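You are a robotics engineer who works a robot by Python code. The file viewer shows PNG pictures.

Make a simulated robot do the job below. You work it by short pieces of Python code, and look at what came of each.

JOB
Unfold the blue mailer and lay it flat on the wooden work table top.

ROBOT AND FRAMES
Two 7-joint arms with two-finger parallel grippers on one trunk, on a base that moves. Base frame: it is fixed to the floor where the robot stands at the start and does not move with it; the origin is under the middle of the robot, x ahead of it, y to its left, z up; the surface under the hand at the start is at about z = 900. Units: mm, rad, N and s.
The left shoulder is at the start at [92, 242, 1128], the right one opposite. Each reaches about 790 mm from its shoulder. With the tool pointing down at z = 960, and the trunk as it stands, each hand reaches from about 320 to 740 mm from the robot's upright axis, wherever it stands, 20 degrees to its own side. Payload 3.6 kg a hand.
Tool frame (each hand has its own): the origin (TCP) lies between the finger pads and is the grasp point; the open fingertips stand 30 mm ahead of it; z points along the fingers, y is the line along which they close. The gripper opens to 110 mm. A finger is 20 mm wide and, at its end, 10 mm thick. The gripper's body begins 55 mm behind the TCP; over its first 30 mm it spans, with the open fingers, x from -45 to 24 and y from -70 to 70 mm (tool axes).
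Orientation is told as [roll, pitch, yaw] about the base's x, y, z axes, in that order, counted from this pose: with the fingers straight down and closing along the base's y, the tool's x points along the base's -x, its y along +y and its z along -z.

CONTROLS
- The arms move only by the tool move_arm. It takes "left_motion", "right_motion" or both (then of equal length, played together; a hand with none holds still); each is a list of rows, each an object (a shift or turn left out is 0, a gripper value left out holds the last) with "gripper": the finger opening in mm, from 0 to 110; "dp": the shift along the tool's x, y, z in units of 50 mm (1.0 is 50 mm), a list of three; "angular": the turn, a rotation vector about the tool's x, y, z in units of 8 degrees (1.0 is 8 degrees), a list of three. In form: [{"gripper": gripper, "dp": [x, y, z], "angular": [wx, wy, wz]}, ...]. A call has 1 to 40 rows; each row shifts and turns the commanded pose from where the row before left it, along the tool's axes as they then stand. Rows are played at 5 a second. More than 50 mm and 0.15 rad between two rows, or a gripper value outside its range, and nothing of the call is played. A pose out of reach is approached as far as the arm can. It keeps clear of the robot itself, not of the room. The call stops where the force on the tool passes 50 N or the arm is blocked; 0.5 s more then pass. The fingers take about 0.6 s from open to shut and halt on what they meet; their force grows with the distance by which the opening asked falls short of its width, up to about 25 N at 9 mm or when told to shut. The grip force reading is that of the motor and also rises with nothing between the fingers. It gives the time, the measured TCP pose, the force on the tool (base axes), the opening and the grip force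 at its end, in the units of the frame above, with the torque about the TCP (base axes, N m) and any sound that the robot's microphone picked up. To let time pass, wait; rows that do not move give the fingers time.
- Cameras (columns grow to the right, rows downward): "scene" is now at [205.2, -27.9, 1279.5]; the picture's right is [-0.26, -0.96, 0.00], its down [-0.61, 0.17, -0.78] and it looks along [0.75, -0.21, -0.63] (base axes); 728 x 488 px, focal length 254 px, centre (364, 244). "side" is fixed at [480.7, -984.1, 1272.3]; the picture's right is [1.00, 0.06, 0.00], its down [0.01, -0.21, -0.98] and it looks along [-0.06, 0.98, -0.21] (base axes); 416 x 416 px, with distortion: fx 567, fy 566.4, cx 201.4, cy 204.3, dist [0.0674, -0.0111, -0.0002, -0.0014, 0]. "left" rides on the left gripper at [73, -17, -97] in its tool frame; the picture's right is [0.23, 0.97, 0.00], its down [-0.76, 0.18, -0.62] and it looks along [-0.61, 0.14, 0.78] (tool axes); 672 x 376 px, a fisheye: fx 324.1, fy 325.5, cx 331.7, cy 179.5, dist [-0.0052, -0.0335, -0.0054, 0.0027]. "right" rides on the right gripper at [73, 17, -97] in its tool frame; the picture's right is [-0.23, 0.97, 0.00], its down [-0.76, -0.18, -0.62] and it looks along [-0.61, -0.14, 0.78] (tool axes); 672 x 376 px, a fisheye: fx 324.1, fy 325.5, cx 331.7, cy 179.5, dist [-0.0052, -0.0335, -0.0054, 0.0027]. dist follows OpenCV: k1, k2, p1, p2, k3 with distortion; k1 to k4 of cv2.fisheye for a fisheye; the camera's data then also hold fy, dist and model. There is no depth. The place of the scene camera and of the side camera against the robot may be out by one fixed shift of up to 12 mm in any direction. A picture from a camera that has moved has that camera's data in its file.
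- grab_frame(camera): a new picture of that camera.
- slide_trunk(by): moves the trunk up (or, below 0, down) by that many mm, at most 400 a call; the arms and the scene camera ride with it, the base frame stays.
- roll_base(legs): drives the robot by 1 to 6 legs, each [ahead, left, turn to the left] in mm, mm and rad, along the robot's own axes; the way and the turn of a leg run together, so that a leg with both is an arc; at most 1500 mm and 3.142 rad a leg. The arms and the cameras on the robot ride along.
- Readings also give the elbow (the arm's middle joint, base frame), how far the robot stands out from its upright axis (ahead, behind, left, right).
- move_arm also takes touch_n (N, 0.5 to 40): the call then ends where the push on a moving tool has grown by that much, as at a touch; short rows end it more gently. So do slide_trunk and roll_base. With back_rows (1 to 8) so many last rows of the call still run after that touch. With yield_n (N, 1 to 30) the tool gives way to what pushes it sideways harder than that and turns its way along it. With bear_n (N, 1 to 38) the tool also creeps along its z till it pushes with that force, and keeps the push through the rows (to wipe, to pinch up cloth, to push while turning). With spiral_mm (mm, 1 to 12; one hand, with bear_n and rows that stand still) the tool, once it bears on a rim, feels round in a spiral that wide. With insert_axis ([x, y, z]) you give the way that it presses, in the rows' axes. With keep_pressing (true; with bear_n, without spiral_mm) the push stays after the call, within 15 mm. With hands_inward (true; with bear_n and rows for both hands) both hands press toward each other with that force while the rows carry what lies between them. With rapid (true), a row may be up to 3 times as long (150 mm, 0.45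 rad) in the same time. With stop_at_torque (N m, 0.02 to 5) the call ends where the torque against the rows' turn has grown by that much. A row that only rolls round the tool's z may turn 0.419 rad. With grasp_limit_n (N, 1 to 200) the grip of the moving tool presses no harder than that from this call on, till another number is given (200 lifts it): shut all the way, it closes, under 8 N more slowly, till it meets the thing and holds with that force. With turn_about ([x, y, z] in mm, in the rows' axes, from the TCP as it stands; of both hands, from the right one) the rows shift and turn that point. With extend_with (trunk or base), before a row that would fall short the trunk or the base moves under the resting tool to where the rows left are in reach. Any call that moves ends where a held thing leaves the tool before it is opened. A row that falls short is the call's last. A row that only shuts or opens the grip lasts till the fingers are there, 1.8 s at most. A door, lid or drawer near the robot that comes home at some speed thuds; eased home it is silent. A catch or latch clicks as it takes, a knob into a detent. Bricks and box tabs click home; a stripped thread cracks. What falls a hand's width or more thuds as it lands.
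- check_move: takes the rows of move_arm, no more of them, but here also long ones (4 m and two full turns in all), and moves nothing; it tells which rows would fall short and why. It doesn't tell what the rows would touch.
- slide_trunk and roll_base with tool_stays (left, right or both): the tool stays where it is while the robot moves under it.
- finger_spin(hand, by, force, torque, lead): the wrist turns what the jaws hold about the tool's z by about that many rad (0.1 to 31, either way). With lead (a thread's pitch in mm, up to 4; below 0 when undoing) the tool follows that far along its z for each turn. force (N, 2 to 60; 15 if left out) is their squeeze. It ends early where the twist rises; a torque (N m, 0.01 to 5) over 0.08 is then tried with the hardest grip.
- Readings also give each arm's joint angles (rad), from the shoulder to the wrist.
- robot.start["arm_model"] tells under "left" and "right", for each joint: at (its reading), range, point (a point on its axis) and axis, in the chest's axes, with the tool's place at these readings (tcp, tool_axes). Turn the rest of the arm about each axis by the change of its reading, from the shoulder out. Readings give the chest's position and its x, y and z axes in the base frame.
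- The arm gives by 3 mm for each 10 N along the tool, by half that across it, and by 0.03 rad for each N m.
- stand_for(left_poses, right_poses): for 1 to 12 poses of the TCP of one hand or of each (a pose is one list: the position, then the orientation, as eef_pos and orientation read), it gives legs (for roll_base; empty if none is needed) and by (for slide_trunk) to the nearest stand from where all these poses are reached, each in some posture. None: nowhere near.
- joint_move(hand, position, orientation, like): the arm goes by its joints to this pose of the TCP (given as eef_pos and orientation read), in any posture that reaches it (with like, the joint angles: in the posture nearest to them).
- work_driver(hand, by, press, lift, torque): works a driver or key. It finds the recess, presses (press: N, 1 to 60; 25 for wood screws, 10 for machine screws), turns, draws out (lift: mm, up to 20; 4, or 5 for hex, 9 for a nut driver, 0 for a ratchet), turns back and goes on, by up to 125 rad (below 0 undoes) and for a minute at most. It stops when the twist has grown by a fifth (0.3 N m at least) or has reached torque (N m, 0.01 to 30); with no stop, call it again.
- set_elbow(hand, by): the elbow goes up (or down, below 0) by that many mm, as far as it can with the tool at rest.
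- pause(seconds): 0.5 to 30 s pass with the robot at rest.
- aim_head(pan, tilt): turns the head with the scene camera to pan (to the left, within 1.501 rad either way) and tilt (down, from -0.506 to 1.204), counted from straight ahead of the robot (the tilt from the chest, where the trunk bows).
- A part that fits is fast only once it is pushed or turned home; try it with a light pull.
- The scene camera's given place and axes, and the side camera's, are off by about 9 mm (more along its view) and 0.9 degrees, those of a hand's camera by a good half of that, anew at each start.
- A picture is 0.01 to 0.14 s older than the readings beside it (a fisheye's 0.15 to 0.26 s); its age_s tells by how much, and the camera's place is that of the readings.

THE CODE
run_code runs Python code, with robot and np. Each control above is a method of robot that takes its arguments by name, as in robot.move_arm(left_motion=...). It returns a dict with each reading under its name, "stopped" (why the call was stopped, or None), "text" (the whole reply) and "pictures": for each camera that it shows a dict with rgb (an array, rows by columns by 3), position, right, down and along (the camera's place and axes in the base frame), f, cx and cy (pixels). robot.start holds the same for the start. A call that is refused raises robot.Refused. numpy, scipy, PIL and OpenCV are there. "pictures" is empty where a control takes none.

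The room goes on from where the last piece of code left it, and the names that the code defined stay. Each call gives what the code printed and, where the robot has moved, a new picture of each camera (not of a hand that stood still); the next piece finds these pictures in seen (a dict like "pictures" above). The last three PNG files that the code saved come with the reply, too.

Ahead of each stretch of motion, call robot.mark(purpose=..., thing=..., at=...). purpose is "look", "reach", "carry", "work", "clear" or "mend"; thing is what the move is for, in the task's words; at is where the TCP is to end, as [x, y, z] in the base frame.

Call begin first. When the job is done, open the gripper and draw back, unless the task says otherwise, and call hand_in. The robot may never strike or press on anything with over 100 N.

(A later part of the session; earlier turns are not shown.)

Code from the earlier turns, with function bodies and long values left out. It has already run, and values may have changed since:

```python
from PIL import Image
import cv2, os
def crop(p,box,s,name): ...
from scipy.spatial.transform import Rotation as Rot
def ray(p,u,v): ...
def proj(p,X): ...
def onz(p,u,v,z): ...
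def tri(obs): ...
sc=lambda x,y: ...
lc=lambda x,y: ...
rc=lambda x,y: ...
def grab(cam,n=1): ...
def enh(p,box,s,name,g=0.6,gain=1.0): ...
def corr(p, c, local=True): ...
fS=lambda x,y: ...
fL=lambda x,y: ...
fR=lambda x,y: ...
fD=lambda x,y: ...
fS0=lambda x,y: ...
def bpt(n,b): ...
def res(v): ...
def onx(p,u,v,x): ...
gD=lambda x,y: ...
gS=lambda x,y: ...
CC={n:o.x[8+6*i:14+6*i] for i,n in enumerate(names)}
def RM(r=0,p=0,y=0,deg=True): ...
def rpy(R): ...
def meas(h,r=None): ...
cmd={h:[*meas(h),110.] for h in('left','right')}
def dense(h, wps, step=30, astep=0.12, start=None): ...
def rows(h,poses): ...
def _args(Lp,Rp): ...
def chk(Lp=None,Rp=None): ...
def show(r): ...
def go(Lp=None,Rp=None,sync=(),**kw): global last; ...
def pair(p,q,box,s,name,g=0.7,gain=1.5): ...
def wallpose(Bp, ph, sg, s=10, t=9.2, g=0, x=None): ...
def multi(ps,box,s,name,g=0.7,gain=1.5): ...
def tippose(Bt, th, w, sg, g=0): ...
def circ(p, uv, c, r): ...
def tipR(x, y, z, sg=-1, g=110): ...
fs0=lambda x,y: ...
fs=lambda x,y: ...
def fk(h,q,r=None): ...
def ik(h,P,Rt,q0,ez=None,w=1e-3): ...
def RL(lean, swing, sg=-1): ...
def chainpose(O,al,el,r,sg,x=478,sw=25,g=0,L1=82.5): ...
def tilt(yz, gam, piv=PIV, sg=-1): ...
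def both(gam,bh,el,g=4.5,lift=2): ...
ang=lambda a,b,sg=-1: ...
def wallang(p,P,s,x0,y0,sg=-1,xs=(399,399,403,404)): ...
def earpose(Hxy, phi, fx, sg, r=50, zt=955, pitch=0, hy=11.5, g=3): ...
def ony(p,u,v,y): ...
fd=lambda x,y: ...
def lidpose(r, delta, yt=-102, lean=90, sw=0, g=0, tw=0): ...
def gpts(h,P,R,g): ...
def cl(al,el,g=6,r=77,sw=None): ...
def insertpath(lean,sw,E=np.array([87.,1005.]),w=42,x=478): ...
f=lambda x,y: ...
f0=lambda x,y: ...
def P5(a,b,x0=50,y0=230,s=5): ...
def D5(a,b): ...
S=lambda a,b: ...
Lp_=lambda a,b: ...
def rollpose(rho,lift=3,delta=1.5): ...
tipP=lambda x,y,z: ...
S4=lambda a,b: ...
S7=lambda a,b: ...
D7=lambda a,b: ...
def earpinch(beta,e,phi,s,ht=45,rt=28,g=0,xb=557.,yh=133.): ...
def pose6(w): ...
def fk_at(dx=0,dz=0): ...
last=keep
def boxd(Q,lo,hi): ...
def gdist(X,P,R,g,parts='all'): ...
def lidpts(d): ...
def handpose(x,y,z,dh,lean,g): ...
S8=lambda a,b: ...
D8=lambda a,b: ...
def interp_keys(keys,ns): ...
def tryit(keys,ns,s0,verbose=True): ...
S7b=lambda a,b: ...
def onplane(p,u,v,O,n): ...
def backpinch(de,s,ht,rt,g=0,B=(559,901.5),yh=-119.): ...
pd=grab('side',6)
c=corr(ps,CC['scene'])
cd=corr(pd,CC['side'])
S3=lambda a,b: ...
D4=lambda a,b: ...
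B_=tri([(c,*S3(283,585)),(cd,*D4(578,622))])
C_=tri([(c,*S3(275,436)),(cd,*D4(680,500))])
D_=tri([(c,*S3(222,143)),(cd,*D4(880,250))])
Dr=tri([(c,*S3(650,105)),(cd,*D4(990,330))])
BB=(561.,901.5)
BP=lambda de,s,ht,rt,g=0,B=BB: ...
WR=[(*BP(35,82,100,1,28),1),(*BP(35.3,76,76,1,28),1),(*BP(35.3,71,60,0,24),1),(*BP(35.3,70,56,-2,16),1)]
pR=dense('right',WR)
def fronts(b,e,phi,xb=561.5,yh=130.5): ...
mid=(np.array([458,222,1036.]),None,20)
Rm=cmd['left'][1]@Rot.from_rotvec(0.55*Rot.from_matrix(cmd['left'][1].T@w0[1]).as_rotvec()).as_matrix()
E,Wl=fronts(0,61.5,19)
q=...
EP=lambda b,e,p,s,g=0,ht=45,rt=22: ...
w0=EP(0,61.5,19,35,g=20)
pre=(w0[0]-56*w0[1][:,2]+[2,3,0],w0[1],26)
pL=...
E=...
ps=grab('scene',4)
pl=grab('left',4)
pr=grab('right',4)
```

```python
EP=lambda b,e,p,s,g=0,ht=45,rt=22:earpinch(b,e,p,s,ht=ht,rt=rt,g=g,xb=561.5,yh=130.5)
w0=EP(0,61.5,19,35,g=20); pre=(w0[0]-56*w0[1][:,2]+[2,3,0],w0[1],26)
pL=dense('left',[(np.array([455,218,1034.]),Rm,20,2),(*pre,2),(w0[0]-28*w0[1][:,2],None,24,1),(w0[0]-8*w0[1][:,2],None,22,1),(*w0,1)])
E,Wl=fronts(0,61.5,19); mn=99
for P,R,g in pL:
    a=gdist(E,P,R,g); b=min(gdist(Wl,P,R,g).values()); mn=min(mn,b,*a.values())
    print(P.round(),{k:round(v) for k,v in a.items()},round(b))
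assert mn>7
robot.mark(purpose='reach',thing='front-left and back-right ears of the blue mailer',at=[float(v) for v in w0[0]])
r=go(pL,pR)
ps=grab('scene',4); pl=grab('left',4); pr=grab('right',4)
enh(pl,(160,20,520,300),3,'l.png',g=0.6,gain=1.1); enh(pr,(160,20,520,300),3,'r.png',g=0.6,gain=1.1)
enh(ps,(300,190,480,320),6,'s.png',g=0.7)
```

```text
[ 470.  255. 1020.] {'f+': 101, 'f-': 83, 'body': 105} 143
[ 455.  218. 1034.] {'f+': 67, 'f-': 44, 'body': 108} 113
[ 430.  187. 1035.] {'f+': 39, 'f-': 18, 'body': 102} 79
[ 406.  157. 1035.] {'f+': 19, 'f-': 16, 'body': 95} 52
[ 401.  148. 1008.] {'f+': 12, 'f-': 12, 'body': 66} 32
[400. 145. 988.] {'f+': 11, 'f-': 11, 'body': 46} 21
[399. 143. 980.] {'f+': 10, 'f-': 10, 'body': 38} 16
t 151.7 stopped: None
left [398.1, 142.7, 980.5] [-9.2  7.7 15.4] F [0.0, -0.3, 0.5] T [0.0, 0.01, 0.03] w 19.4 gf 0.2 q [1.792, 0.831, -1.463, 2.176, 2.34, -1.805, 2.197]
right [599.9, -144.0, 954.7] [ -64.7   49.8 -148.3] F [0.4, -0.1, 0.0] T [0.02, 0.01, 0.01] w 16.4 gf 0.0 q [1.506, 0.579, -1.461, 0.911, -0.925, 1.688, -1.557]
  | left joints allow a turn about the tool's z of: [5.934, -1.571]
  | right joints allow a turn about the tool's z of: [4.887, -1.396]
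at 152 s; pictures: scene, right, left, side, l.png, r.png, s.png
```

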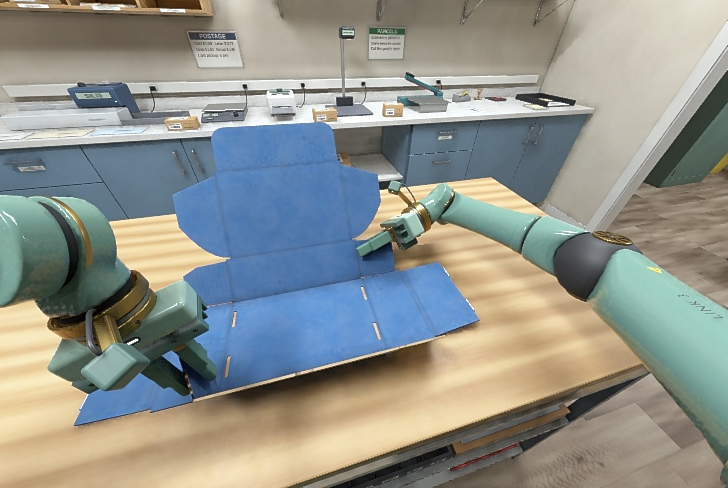

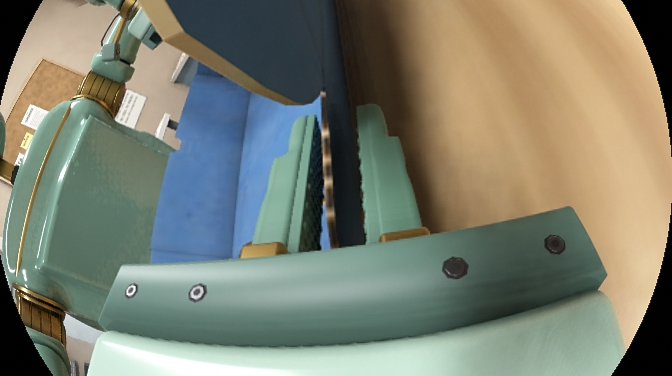

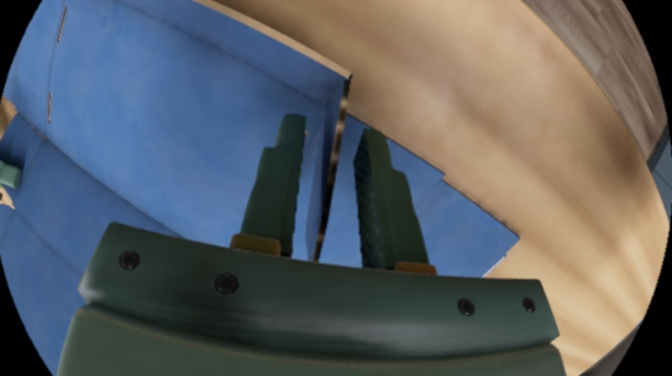

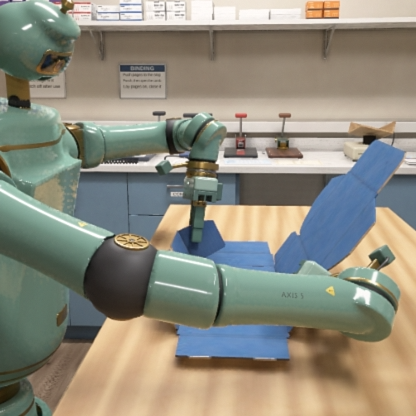

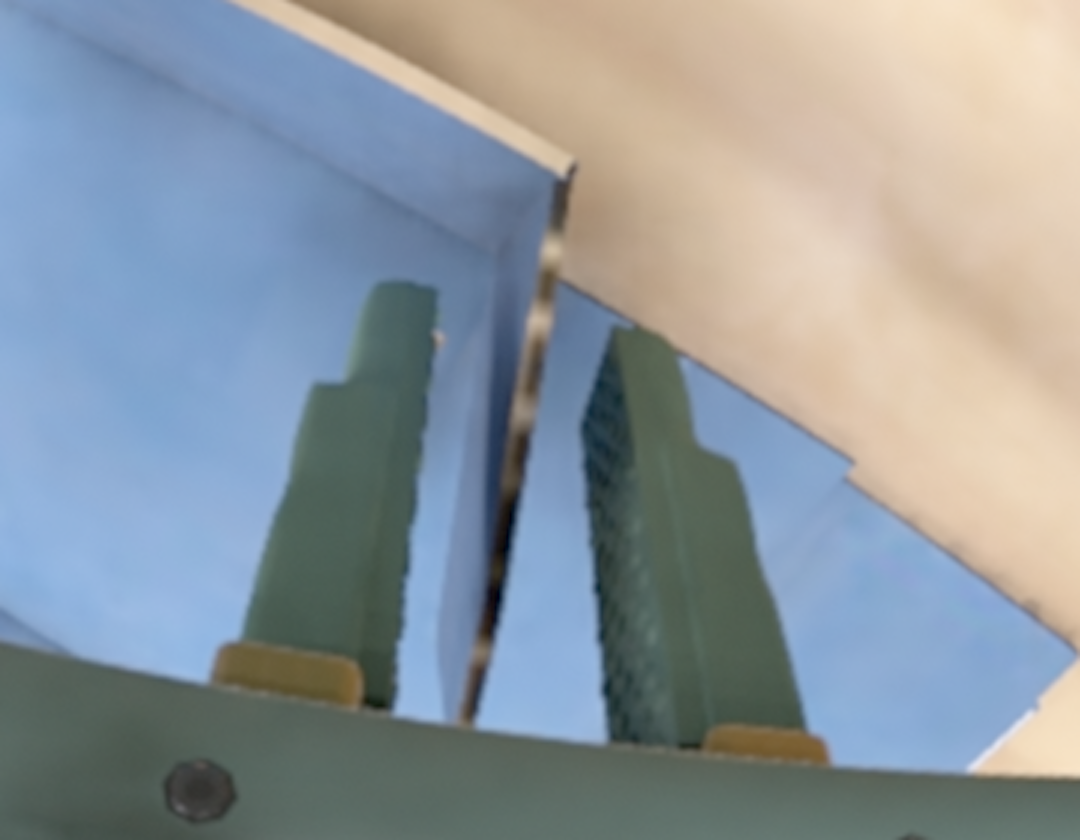

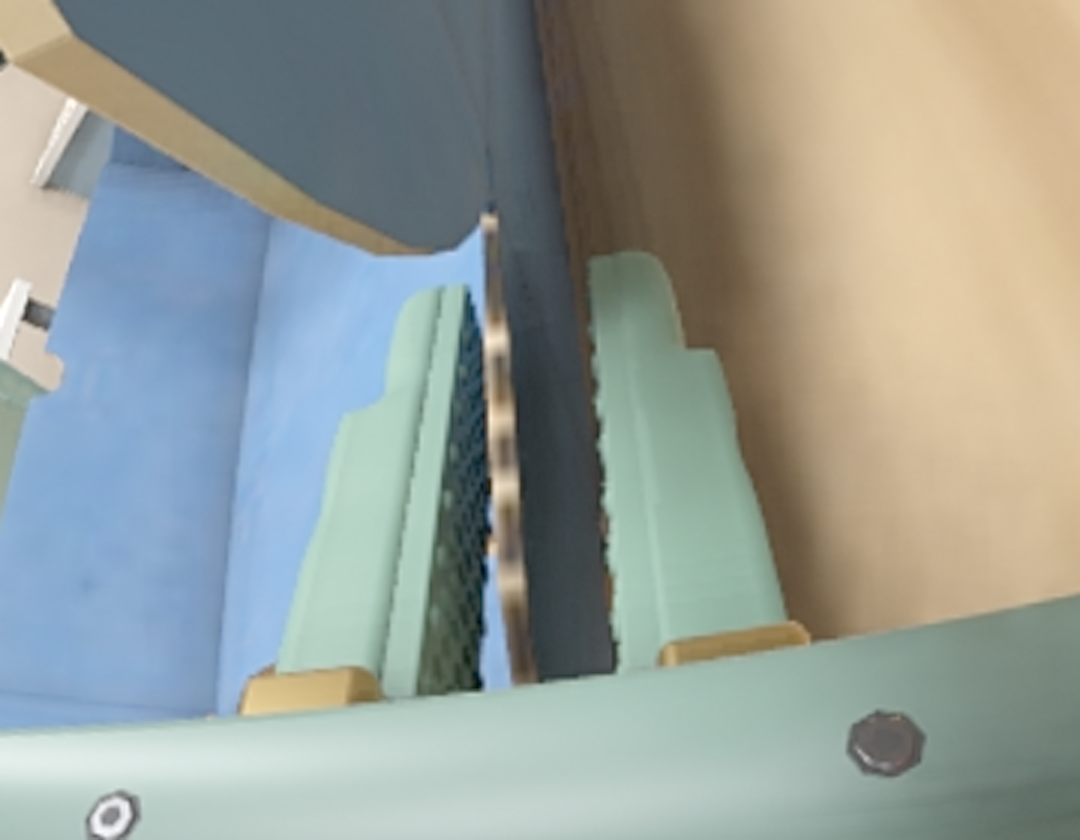

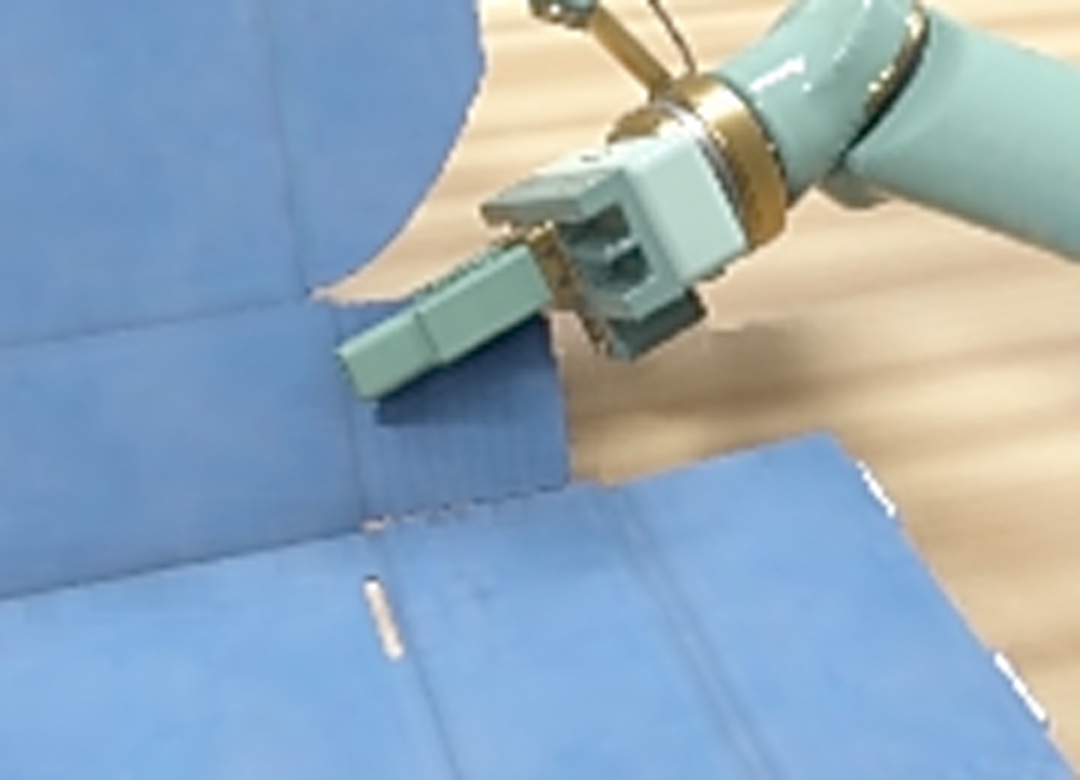

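```python
SL=66; CEN=np.array([480.,7,0])
def blank(c1,c2,phi,zB,beta=0,yaw=0,dx=0,dy=0,sl=None,gl=0,gr=0,phr=0):
    sl=SL if sl is None else sl
    PL,RL_,_=earpinch(beta,beta+c1,phi,sl,ht=45,rt=22,xb=561.5,yh=130.5)
    PR,RR_,_=BP(90-c2+beta,70,56,-2)
    if phr:
        a=np.radians(90-c2+beta); u=np.array([np.sin(a),0,np.cos(a)]); M=Rot.from_rotvec(u*np.radians(phr)).as_matrix(); O=np.array([561,-117.5,901.5])
        PR=O+M@(PR-O); RR_=M@RR_
    Y=Rot.from_rotvec([0,0,np.radians(yaw)]).as_matrix(); T=lambda X:CEN+(X-CEN)@Y.T+[dx,dy,zB-901.5]
    return (T(PL),Y@RL_,gl),(T(PR),Y@RR_,gr),T
def segd(X,a,b):
    t=np.clip((X-a)@(b-a)/((b-a)@(b-a)),0,1); return np.linalg.norm(X-(a+t[:,None]*(b-a)),axis=1).min()
pB=[EP(0,61.5,19,35,6.5)]+[EP(0,61.5,p,s,6.5) for p,s in zip(np.linspace(19,80,10)[1:],np.linspace(35,SL,10)[1:])]
pB=dense('left',[(*w,1) for w in pB])
#           c1   c2  phi  zB   beta yaw dx dy
KC=[(61.5,54.7,80,901.5,0,0,0,0),(58,52,84,915,0,-1,0,2),(45,40,90,985,0,-5,0,10),(28,24,100,1050,0,-7,0,15),(8,6,114,1085,0,-7,0,15),(-12,-10,104,1092,0,-7,0,15),(-31,-27,90,1092,0,-7,0,15)]
ks=interp_keys(KC,[1,3,3,3,3,3])
pCL=[blank(*k)[0] for k in ks]; pCR=[blank(*k)[1] for k in ks]
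ql=np.array(last['left_joint angles']); qr=np.array(last['right_joint angles'])
for w in pB: ql,e1,e2,el=ik('left',w[0],w[1],ql)
print('end B',ql.round(2).tolist(),e1,el.round(),gpts('left',*pB[-1])[:,2].min())
for k,wl,wr in zip(ks,pCL,pCR):
    ql,e1,e2,el=ik('left',wl[0],wl[1],ql); qr,f1,f2,er=ik('right',wr[0],wr[1],qr); T=blank(*k)[2]
    edge=T(np.array([[x,-290,901.5+8] for x in range(402,560,8)],float)); pr_=fk('right',qr)[2]; pl_=fk('left',ql)[2]
    print(k[:4].round().tolist(),'L',ql.round(2).tolist(),round(e1,1),pl_[5].round(),'R',qr.round(2).tolist(),round(f1,1),er.round(),pr_[5].round(),'fore-edge',round(segd(edge,pr_[3],pr_[5])),'minz',round(gpts('left',*wl)[:,2].min()),round(gpts('right',*wr)[:,2].min()))
hold=(cmd['right'][0],cmd['right'][1],0)
print(robot.check_move(**_args(pB+pCL,[hold]*len(pB)+pCR))['text'])
```

```text
end B [1.22, 1.4, -1.31, 2.25, 2.58, -0.79, 1.53] 1.4723960147858416e-05 [ 163.  545. 1093.] 928.1828186504753
[58.0, 52.0, 84.0, 915.0] L [1.19, 1.46, -1.3, 2.3, 2.62, -0.7, 1.41] 0.0 [ 354.  356. 1041.] R [1.52, 0.59, -1.46, 0.94, -0.91, 1.68, -1.49] 0.0 [ 359. -392. 1064.] [ 636. -323. 1018.] fore-edge 119 minz 938 927
[54.0, 48.0, 86.0, 938.0] L [1.2, 1.51, -1.27, 2.33, 2.69, -0.69, 1.31] 0.0 [ 347.  363. 1056.] R [1.55, 0.61, -1.45, 0.97, -0.89, 1.67, -1.38] 0.0 [ 357. -397. 1072.] [ 635. -324. 1036.] fore-edge 115 minz 954 945
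[49.0, 44.0, 88.0, 962.0] L [1.22, 1.56, -1.25, 2.35, 2.78, -0.68, 1.2] 0.0 [ 340.  370. 1069.] R [1.58, 0.63, -1.45, 1.0, -0.86, 1.65, -1.27] 0.0 [ 356. -402. 1080.] [ 634. -325. 1053.] fore-edge 111 minz 969 962
[45.0, 40.0, 90.0, 985.0] L [1.66, 1.6, -1.66, 2.36, 2.86, -0.68, 1.11] 0.0 [ 335.  377. 1080.] R [1.6, 0.65, -1.44, 1.03, -0.84, 1.64, -1.17] 0.0 [ 354. -406. 1087.] [ 632. -327. 1069.] fore-edge 107 minz 983 979
[39.0, 35.0, 93.0, 1007.0] L [2.31, 1.68, -2.27, 2.39, 2.86, -0.67, 1.04] 0.0 [ 322.  382. 1082.] R [1.63, 0.64, -1.45, 1.01, -0.81, 1.67, -1.08] 0.0 [ 357. -404. 1094.] [ 636. -328. 1081.] fore-edge 100 minz 992 993
[34.0, 29.0, 97.0, 1028.0] L [2.5, 1.76, -2.43, 2.42, 2.86, -0.67, 0.98] 0.0 [ 313.  386. 1081.] R [1.65, 0.63, -1.45, 1.0, -0.79, 1.69, -0.98] 0.0 [ 358. -403. 1100.] [ 638. -328. 1093.] fore-edge 94 minz 1000 1007
[28.0, 24.0, 100.0, 1050.0] L [2.64, 1.85, -2.53, 2.43, 2.86, -0.68, 0.93] 0.0 [ 306.  389. 1079.] R [1.67, 0.63, -1.45, 0.99, -0.76, 1.7, -0.89] 0.0 [ 359. -402. 1105.] [ 639. -329. 1103.] fore-edge 89 minz 1008 1021
[21.0, 18.0, 105.0, 1062.0] L [2.65, 1.94, -2.57, 2.47, 2.86, -0.62, 0.79] 1.6 [ 291.  386. 1065.] R [1.68, 0.61, -1.46, 0.95, -0.74, 1.74, -0.82] 0.0 [ 363. -396. 1106.] [ 644. -330. 1102.] fore-edge 83 minz 999 1024
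[15.0, 12.0, 109.0, 1073.0] L [2.62, 2.0, -2.57, 2.5, 2.86, -0.57, 0.67] 4.9 [ 279.  382. 1058.] R [1.68, 0.59, -1.47, 0.91, -0.72, 1.78, -0.75] 0.0 [ 365. -392. 1106.] [ 648. -330. 1101.] fore-edge 78 minz 985 1028
[8.0, 6.0, 114.0, 1085.0] L [2.63, 2.04, -2.57, 2.51, 2.86, -0.57, 0.61] 9.7 [ 274.  382. 1055.] R [1.68, 0.58, -1.47, 0.89, -0.69, 1.8, -0.67] 0.0 [ 367. -389. 1105.] [ 650. -331. 1099.] fore-edge 75 minz 958 1032
[1.0, 1.0, 111.0, 1087.0] L [2.63, 2.03, -2.57, 2.51, 2.86, -0.58, 0.48] 10.3 [ 275.  383. 1055.] R [1.66, 0.58, -1.48, 0.88, -0.66, 1.81, -0.61] 0.0 [ 367. -388. 1101.] [ 651. -331. 1089.] fore-edge 74 minz 955 1028
[-5.0, -5.0, 107.0, 1090.0] L [2.64, 2.02, -2.57, 2.49, 2.86, -0.6, 0.38] 10.9 [ 280.  385. 1057.] R [1.65, 0.58, -1.48, 0.88, -0.63, 1.81, -0.55] 0.0 [ 367. -387. 1097.] [ 650. -331. 1079.] fore-edge 75 minz 953 1019
[-12.0, -10.0, 104.0, 1092.0] L [2.65, 2.0, -2.57, 2.48, 2.86, -0.62, 0.26] 11.4 [ 284.  387. 1059.] R [1.63, 0.58, -1.49, 0.88, -0.59, 1.81, -0.48] 0.0 [ 366. -388. 1092.] [ 649. -330. 1069.] fore-edge 77 minz 954 1011
[-18.0, -16.0, 99.0, 1092.0] L [2.65, 1.98, -2.57, 2.46, 2.86, -0.64, 0.14] 10.8 [ 289.  389. 1061.] R [1.61, 0.59, -1.49, 0.89, -0.56, 1.79, -0.4] 0.0 [ 364. -390. 1086.] [ 646. -330. 1056.] fore-edge 80 minz 960 1000
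[-25.0, -21.0, 95.0, 1092.0] L [2.65, 1.95, -2.57, 2.45, 2.86, -0.64, 0.0] 10.0 [ 292.  390. 1063.] R [1.59, 0.6, -1.5, 0.92, -0.51, 1.77, -0.33] 0.0 [ 362. -392. 1081.] [ 642. -330. 1044.] fore-edge 85 minz 967 989
[-31.0, -27.0, 90.0, 1092.0] L [2.64, 1.94, -2.57, 2.45, 2.86, -0.64, -0.14] 9.2 [ 294.  389. 1063.] R [1.57, 0.61, -1.5, 0.95, -0.47, 1.74, -0.25] 0.0 [ 358. -396. 1075.] [ 636. -329. 1032.] fore-edge 90 minz 970 976
every row is in reach
at 152 s; pictures: scene, side
```

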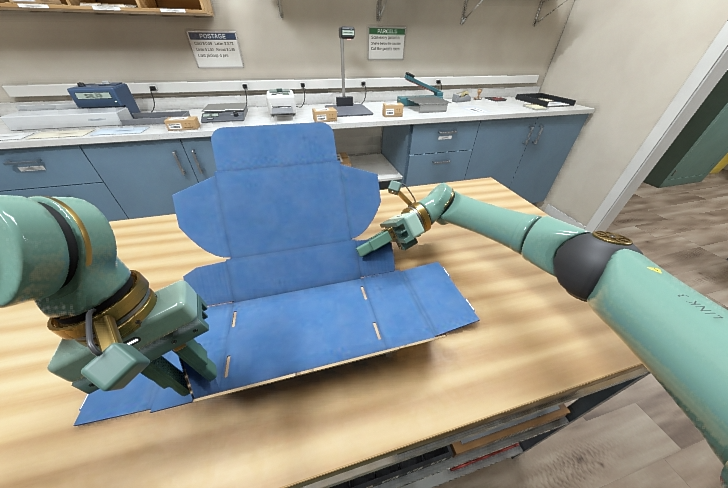

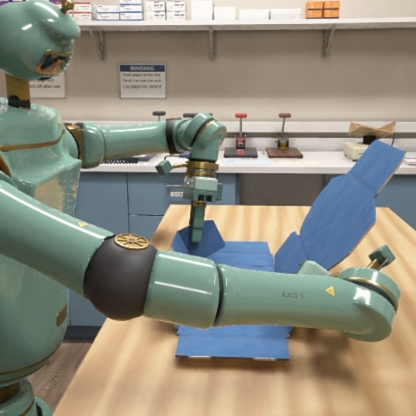

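```python
def family(h,P,R,seeds,ezs):
    out=[]
    for ez in ezs:
        best=None
        for q0 in seeds:
            q,e1,e2,el=ik(h,P,R,np.array(q0,float),ez=ez,w=1e-5)
            if e1<1 and e2<1 and abs(el[2]-ez)<12:
                key=(q[4]>1.0)
                out.append((ez,q.round(2).tolist(),el.round().tolist()))
    seen_=set()
    for o in out:
        k=(o[0],round(o[1][4],0),round(o[1][0],0))
        if k not in seen_: seen_.add(k); print('   ',o)
seeds=[(0,1.2,0,2.3,2.5,-0.7,0.6),(1.2,1.5,-1.3,2.3,2.7,-0.7,1.0),(0,1.2,0,2.3,0,0.5,2.5)]
for k in [KC[2],KC[3],KC[4],KC[6],(0,0,90,975,0,-7,0,15)]:
    wl=blank(*k)[0]; print(k,'wrist',(wl[0]-190*wl[1][:,2]).round()); family('left',wl[0],wl[1],seeds,(880,930,980,1030,1080,1130))
```

```text
(45, 40, 90, 985, 0, -5, 0, 10) wrist [ 335.  377. 1080.]
    (880, [0.25, 0.61, 0.3, 2.36, 2.38, -1.72, 2.23], [132.0, 428.0, 880.0])
    (930, [0.16, 0.86, 0.23, 2.36, 2.36, -1.38, 2.0], [112.0, 483.0, 930.0])
    (980, [0.08, 1.06, 0.19, 2.36, 2.4, -1.14, 1.8], [103.0, 517.0, 980.0])
    (1030, [0.0, 1.25, 0.18, 2.36, 2.5, -0.94, 1.6], [101.0, 539.0, 1030.0])
    (1080, [-0.15, 1.42, 0.23, 2.36, 2.65, -0.79, 1.36], [104.0, 551.0, 1080.0])
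    (1130, [-1.15, 1.54, 1.16, 2.36, 2.85, -0.69, 1.13], [110.0, 555.0, 1121.0])
    (1130, [1.66, 1.6, -1.66, 2.36, 2.86, -0.68, 1.11], [111.0, 555.0, 1124.0])
(28, 24, 100, 1050, 0, -7, 0, 15) wrist [ 306.  389. 1079.]
    (880, [0.13, 0.62, 0.43, 2.43, 2.38, -1.41, 1.86], [100.0, 432.0, 880.0])
    (930, [-0.01, 0.85, 0.4, 2.43, 2.43, -1.11, 1.62], [77.0, 484.0, 930.0])
    (980, [-0.15, 1.04, 0.42, 2.43, 2.54, -0.9, 1.38], [66.0, 516.0, 980.0])
    (1030, [-0.33, 1.2, 0.5, 2.43, 2.72, -0.75, 1.11], [63.0, 538.0, 1030.0])
(8, 6, 114, 1085, 0, -7, 0, 15) wrist [ 295.  374. 1014.]
    (880, [-0.1, 0.6, 0.34, 2.41, 2.57, -0.99, 1.04], [44.0, 426.0, 880.0])
    (930, [-0.19, 0.83, 0.29, 2.41, 2.8, -0.79, 0.69], [39.0, 478.0, 930.0])
    (1030, [-0.41, 1.22, 0.28, 2.41, -0.02, 0.69, 2.74], [57.0, 537.0, 1030.0])
    (1080, [-0.65, 1.39, 0.43, 2.41, 0.28, 0.76, 2.4], [76.0, 551.0, 1080.0])
(-31, -27, 90, 1092, 0, -7, 0, 15) wrist [ 328.  390. 1023.]
    (880, [0.04, 0.63, 0.31, 2.3, 2.62, -1.23, 0.4], [80.0, 432.0, 880.0])
    (880, [0.04, 0.63, 0.31, 2.3, -1.2, 1.23, 2.86], [80.0, 432.0, 880.0])
    (930, [-0.05, 0.86, 0.24, 2.3, 2.78, -1.01, 0.09], [70.0, 483.0, 930.0])
    (930, [-0.05, 0.86, 0.24, 2.3, -0.9, 1.01, 2.69], [70.0, 483.0, 930.0])
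    (980, [-0.12, 1.06, 0.19, 2.3, -0.6, 0.89, 2.47], [72.0, 517.0, 980.0])
    (1030, [-0.2, 1.25, 0.17, 2.3, -0.3, 0.83, 2.19], [80.0, 539.0, 1030.0])
    (1080, [-0.35, 1.42, 0.21, 2.3, -0.01, 0.85, 1.9], [95.0, 551.0, 1080.0])
(0, 0, 90, 975, 0, -7, 0, 15) wrist [309. 392. 975.]
    (880, [-0.12, 0.6, 0.31, 2.27, 2.46, -1.33, 0.83], [37.0, 425.0, 880.0])
    (930, [-0.21, 0.84, 0.23, 2.27, 2.56, -1.06, 0.57], [36.0, 478.0, 930.0])
    (980, [-0.28, 1.04, 0.17, 2.27, 2.75, -0.88, 0.29], [46.0, 514.0, 980.0])
    (980, [-0.28, 1.04, 0.17, 2.27, -0.86, 0.88, 2.97], [47.0, 514.0, 980.0])
    (1030, [-0.34, 1.24, 0.12, 2.27, -0.52, 0.76, 2.71], [65.0, 538.0, 1030.0])
    (1080, [-0.44, 1.44, 0.1, 2.27, -0.15, 0.73, 2.37], [91.0, 551.0, 1080.0])
at 152 s; pictures: none, as the robot has not moved
```

```python
pr=grab('right',6); cR=corr(pr,CC['right'])
o,d=ray(cR,168,125); print(o.round(),d.round(3),[(o+d*t).round() for t in(700,1000,1400,1800)])
im=np.clip((pr['f64']/255)**0.7*255,0,255).astype(np.uint8); s=5; x0,y0=60,0
im=cv2.resize(im[y0:220,x0:280],None,fx=s,fy=s,interpolation=cv2.INTER_CUBIC)
for X in [(44,426,880),(40,480,930),(100,430,880),(40,426,820),(60,540,1030)]:
    u,v=proj(cR,X)[0]; print(X,u,v); cv2.circle(im,(int((u-x0+.5)*s),int((v-y0+.5)*s)),8,(255,0,0),2)
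Image.fromarray(im).save('r.png')
pl=grab('left',3); enh(pl,(380,0,672,376),3,'l.png',g=0.7)
```

```text
[ 669. -210. 1027.] [-0.8  0.6 -0.1] [array([123., 223., 959.]), array([-111.,  408.,  929.]), array([-423.,  655.,  890.]), array([-735.,  902.,  851.])]
(44, 426, 880) 203.8682635412315 95.32722348291612
(40, 480, 930) 192.01301447810633 75.9276370818808
(100, 430, 880) 213.068052558982 81.36959860578366
(40, 426, 820) 222.08609659506442 104.94770341719301
(60, 540, 1030) 170.40638165585636 44.126502416018894
at 152 s; pictures: r.png, l.png
```

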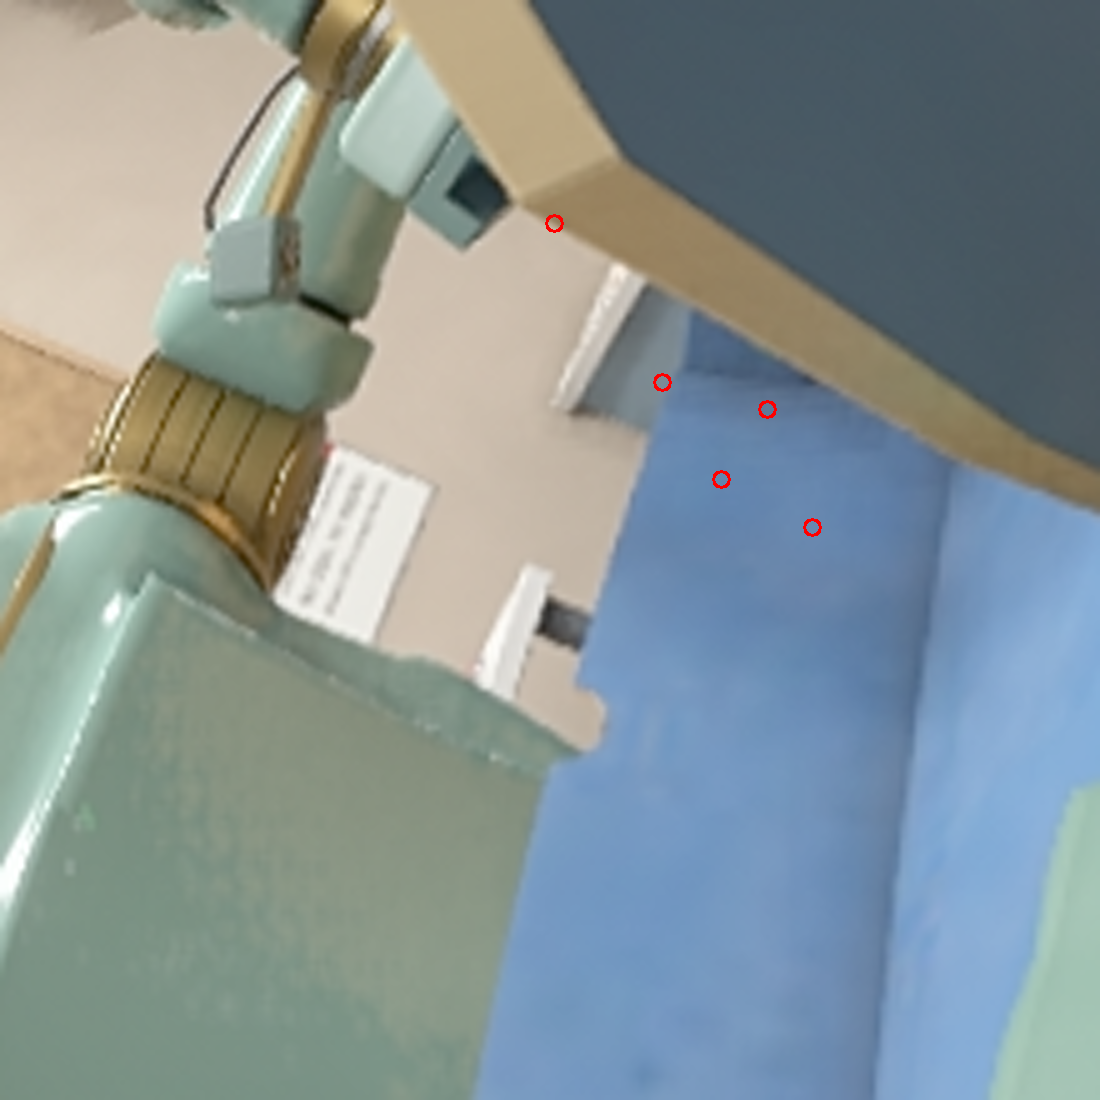

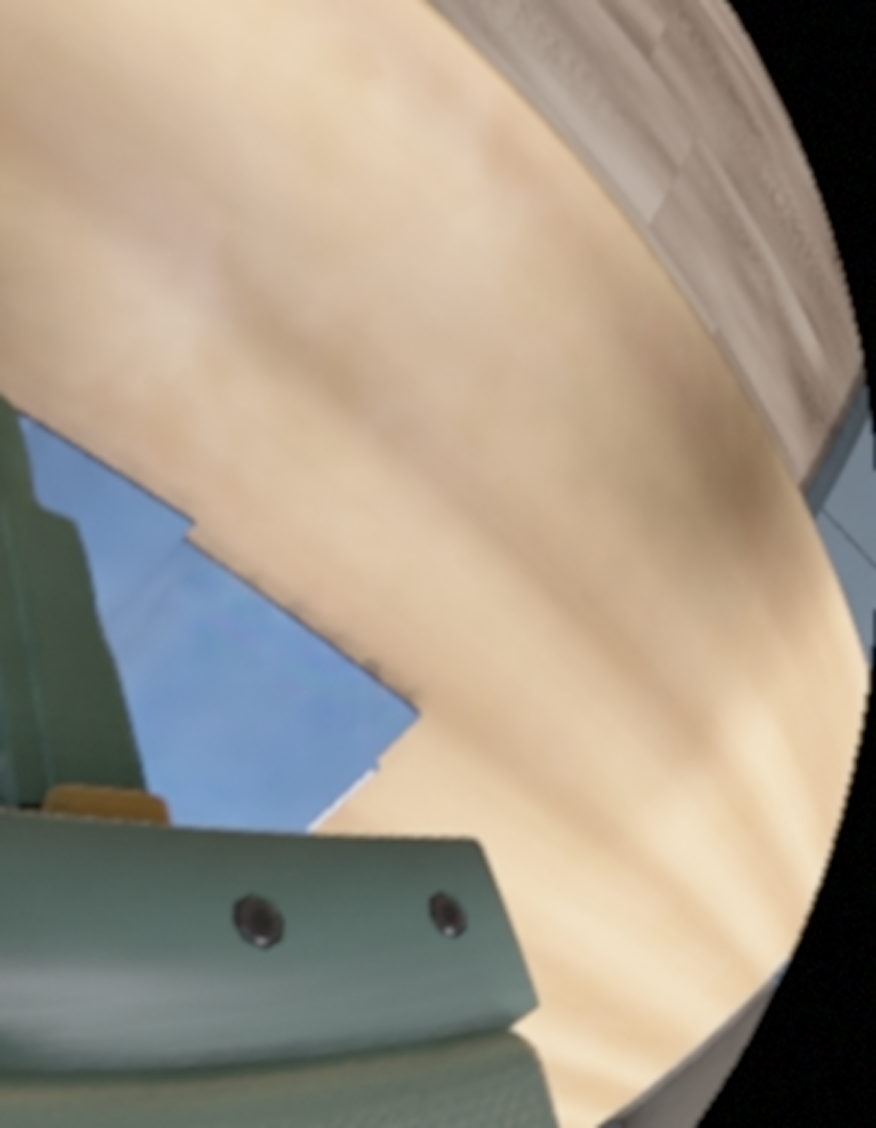

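```python
robot.mark(purpose='work',thing='front-left ear of the blue mailer',at=[float(v) for v in pB[-1][0]])
r=go([pB[0],pB[0]]+pB[1:],[hold,hold])
print(last['left_elbow'])
ps=grab('scene',4); pl=grab('left',4); pd=grab('side',4)
enh(pl,(160,0,560,300),3,'l.png',g=0.6,gain=1.1)
enh(ps,(60,240,330,460),4,'s.png',g=0.7)
enh(pd,(110,130,330,300),5,'d.png',g=0.7)
```

```text
t 154.6 stopped: None
left [380.0, 178.0, 955.9] [-47.8  50.4  38.8] F [-0.6, -1.0, -0.2] T [0.03, 0.03, 0.0] w 7.1 gf 0.3 q [1.168, 1.405, -1.264, 2.257, 2.573, -0.78, 1.534]
right [599.4, -143.7, 954.2] [ -65.    50.  -148.5] F [0.0, 0.7, 0.6] T [0.14, 0.04, -0.1] w 2.6 gf 25.5 q [1.503, 0.581, -1.457, 0.915, -0.922, 1.684, -1.555]
  | left joints allow a turn about the tool's z of: [6.109, -1.571]
  | right joints allow a turn about the tool's z of: [4.887, -1.396]
[164.6, 544.5, 1092.0]
at 155 s; pictures: scene, right, left, side, l.png, s.png, d.png
```

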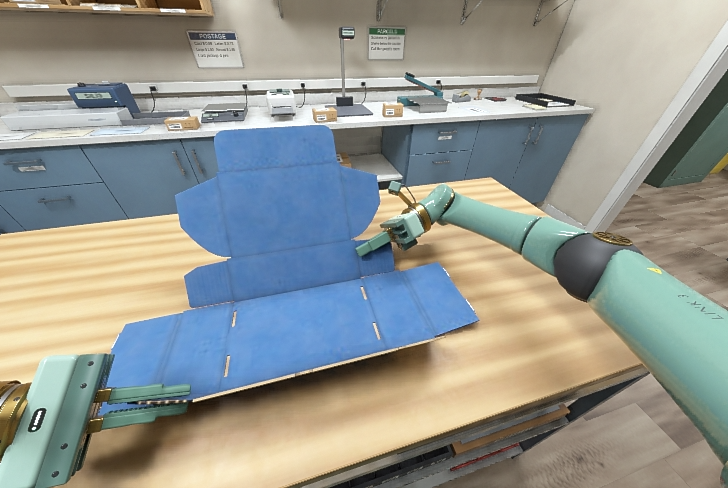

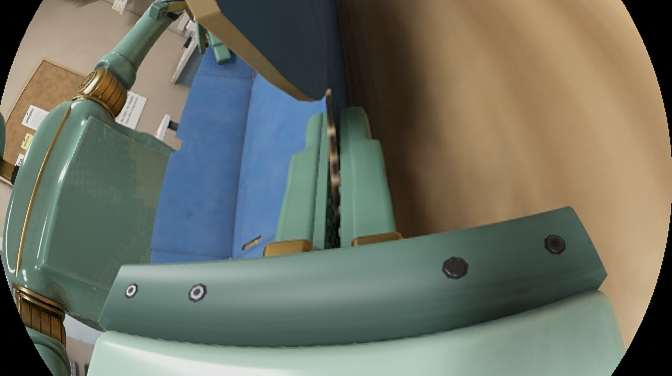

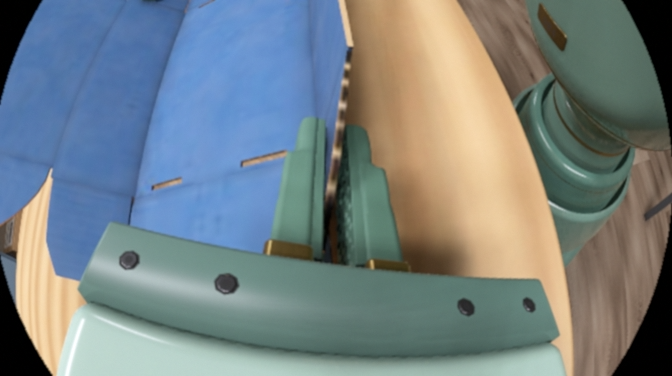

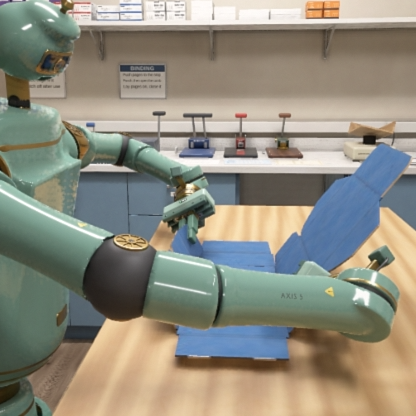

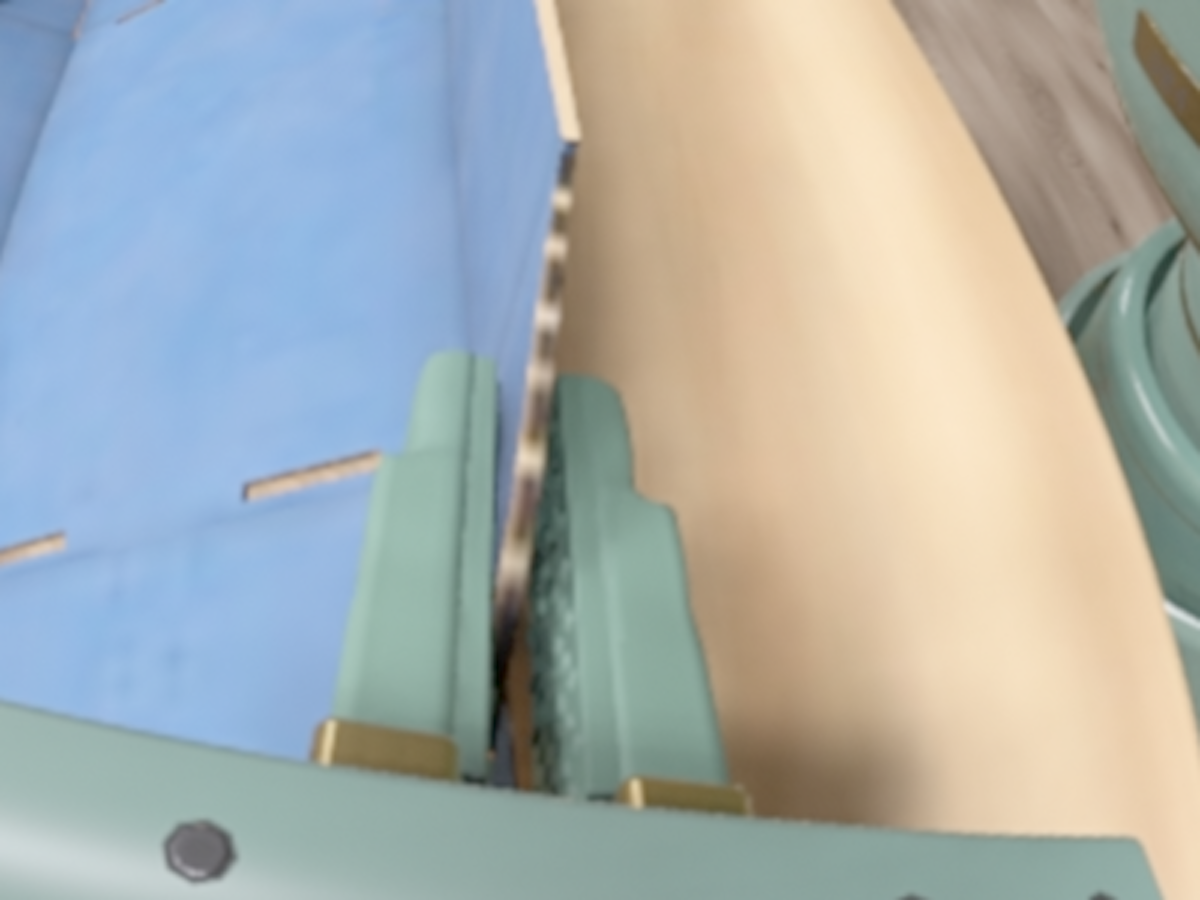

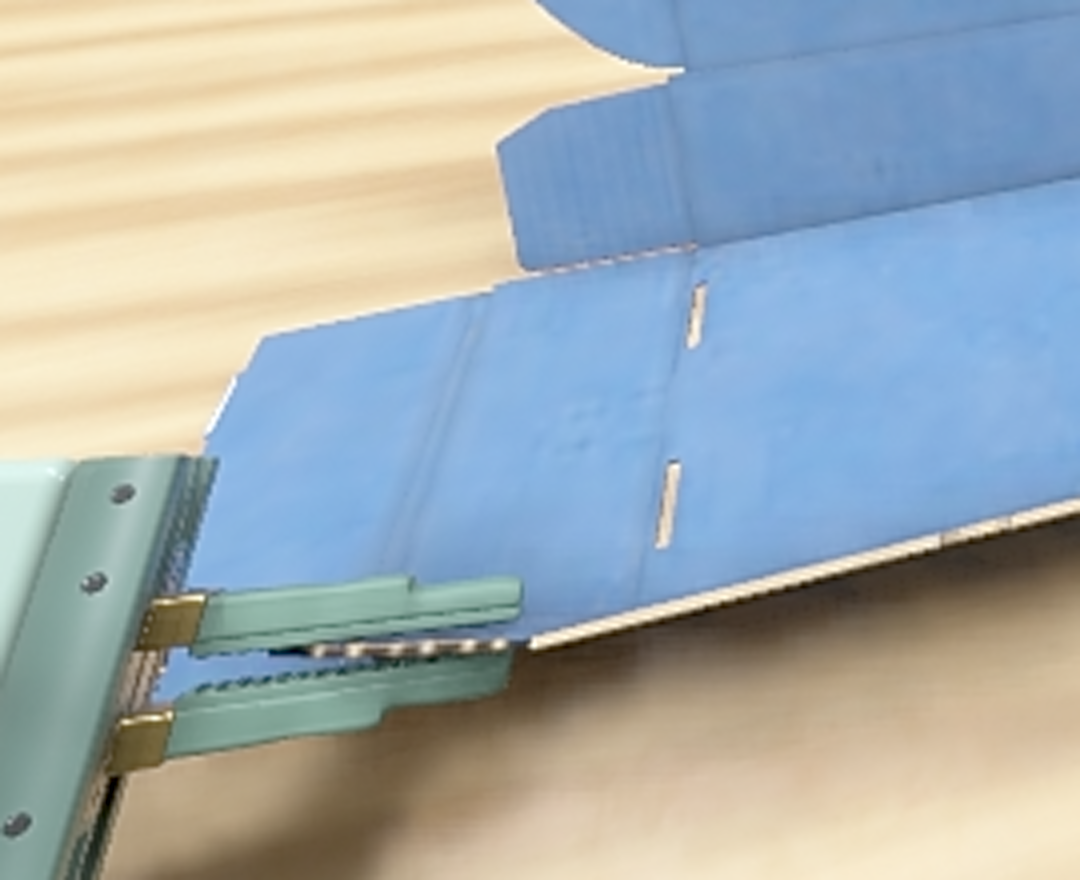

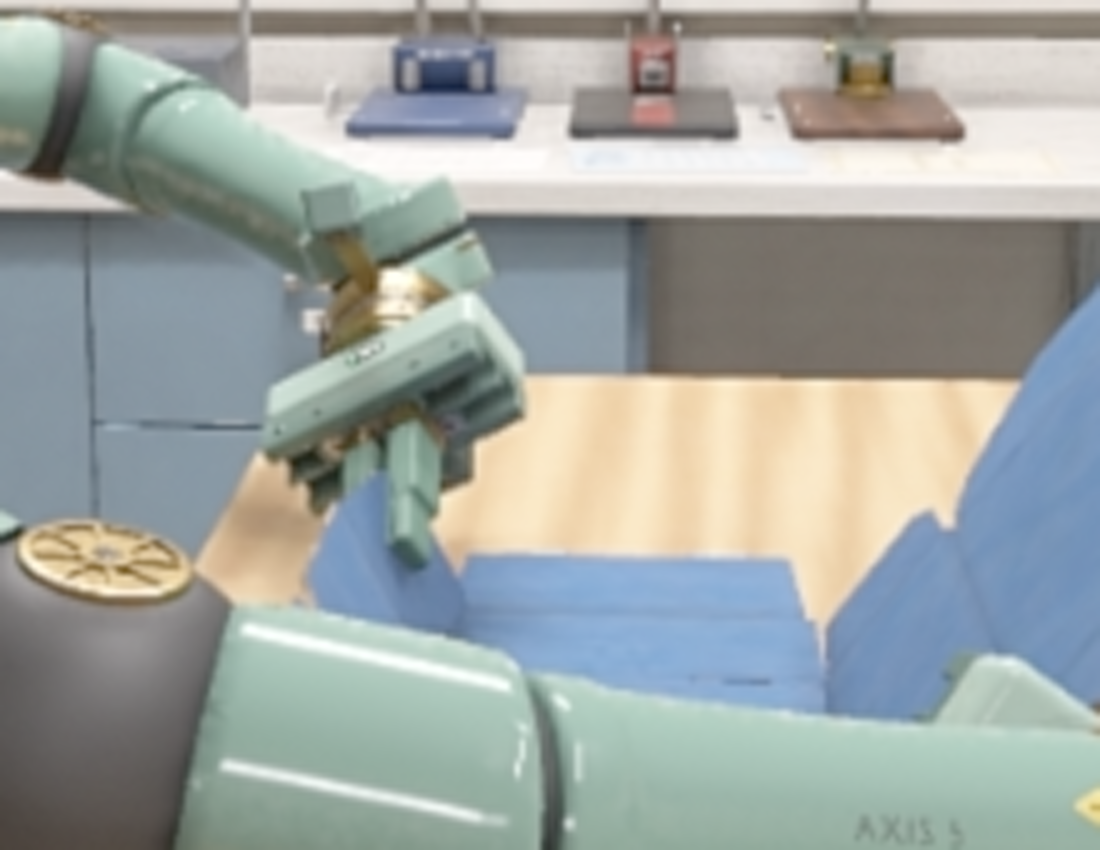

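```python
shut=(pB[-1][0],pB[-1][1],0)
robot.mark(purpose='work',thing='front and back creases of the blue mailer',at=[float(v) for v in pCL[6][0]])
r=go([shut]+pCL[:7],[hold]+pCR[:7])
print(last['left_elbow'],last['right_elbow'],'cmd',pCL[6][0],pCR[6][0])
ps=grab('scene',4); pl=grab('left',2); pd=grab('side',4)
enh(pd,(60,60,416,380),3,'d.png',g=0.7)
```

```text
t 158.2 stopped: None
left [367.6, 210.2, 1069.2] [-87.   29.7  20.3] F [2.1, -5.2, -0.1] T [-0.11, 0.03, -0.22] w 2.3 gf 25.3 q [0.024, 0.785, 0.408, 2.428, 2.41, -1.182, 1.676]
right [601.8, -144.2, 1077.9] [ -81.7   22.1 -165.5] F [-4.2, 5.0, -1.0] T [0.0, -0.06, -0.12] w 2.6 gf 25.2 q [1.669, 0.632, -1.456, 0.997, -0.75, 1.695, -0.883]
  | left joints allow a turn about the tool's z of: [5.76, -1.92]
  | right joints allow a turn about the tool's z of: [4.363, -2.269]
[78.8, 469.4, 917.7] [360.5, -401.1, 1106.9] cmd [ 367.   209.3 1069.3] [ 602.1 -144.8 1077. ]
at 158 s; pictures: scene, right, left, side, d.png
```

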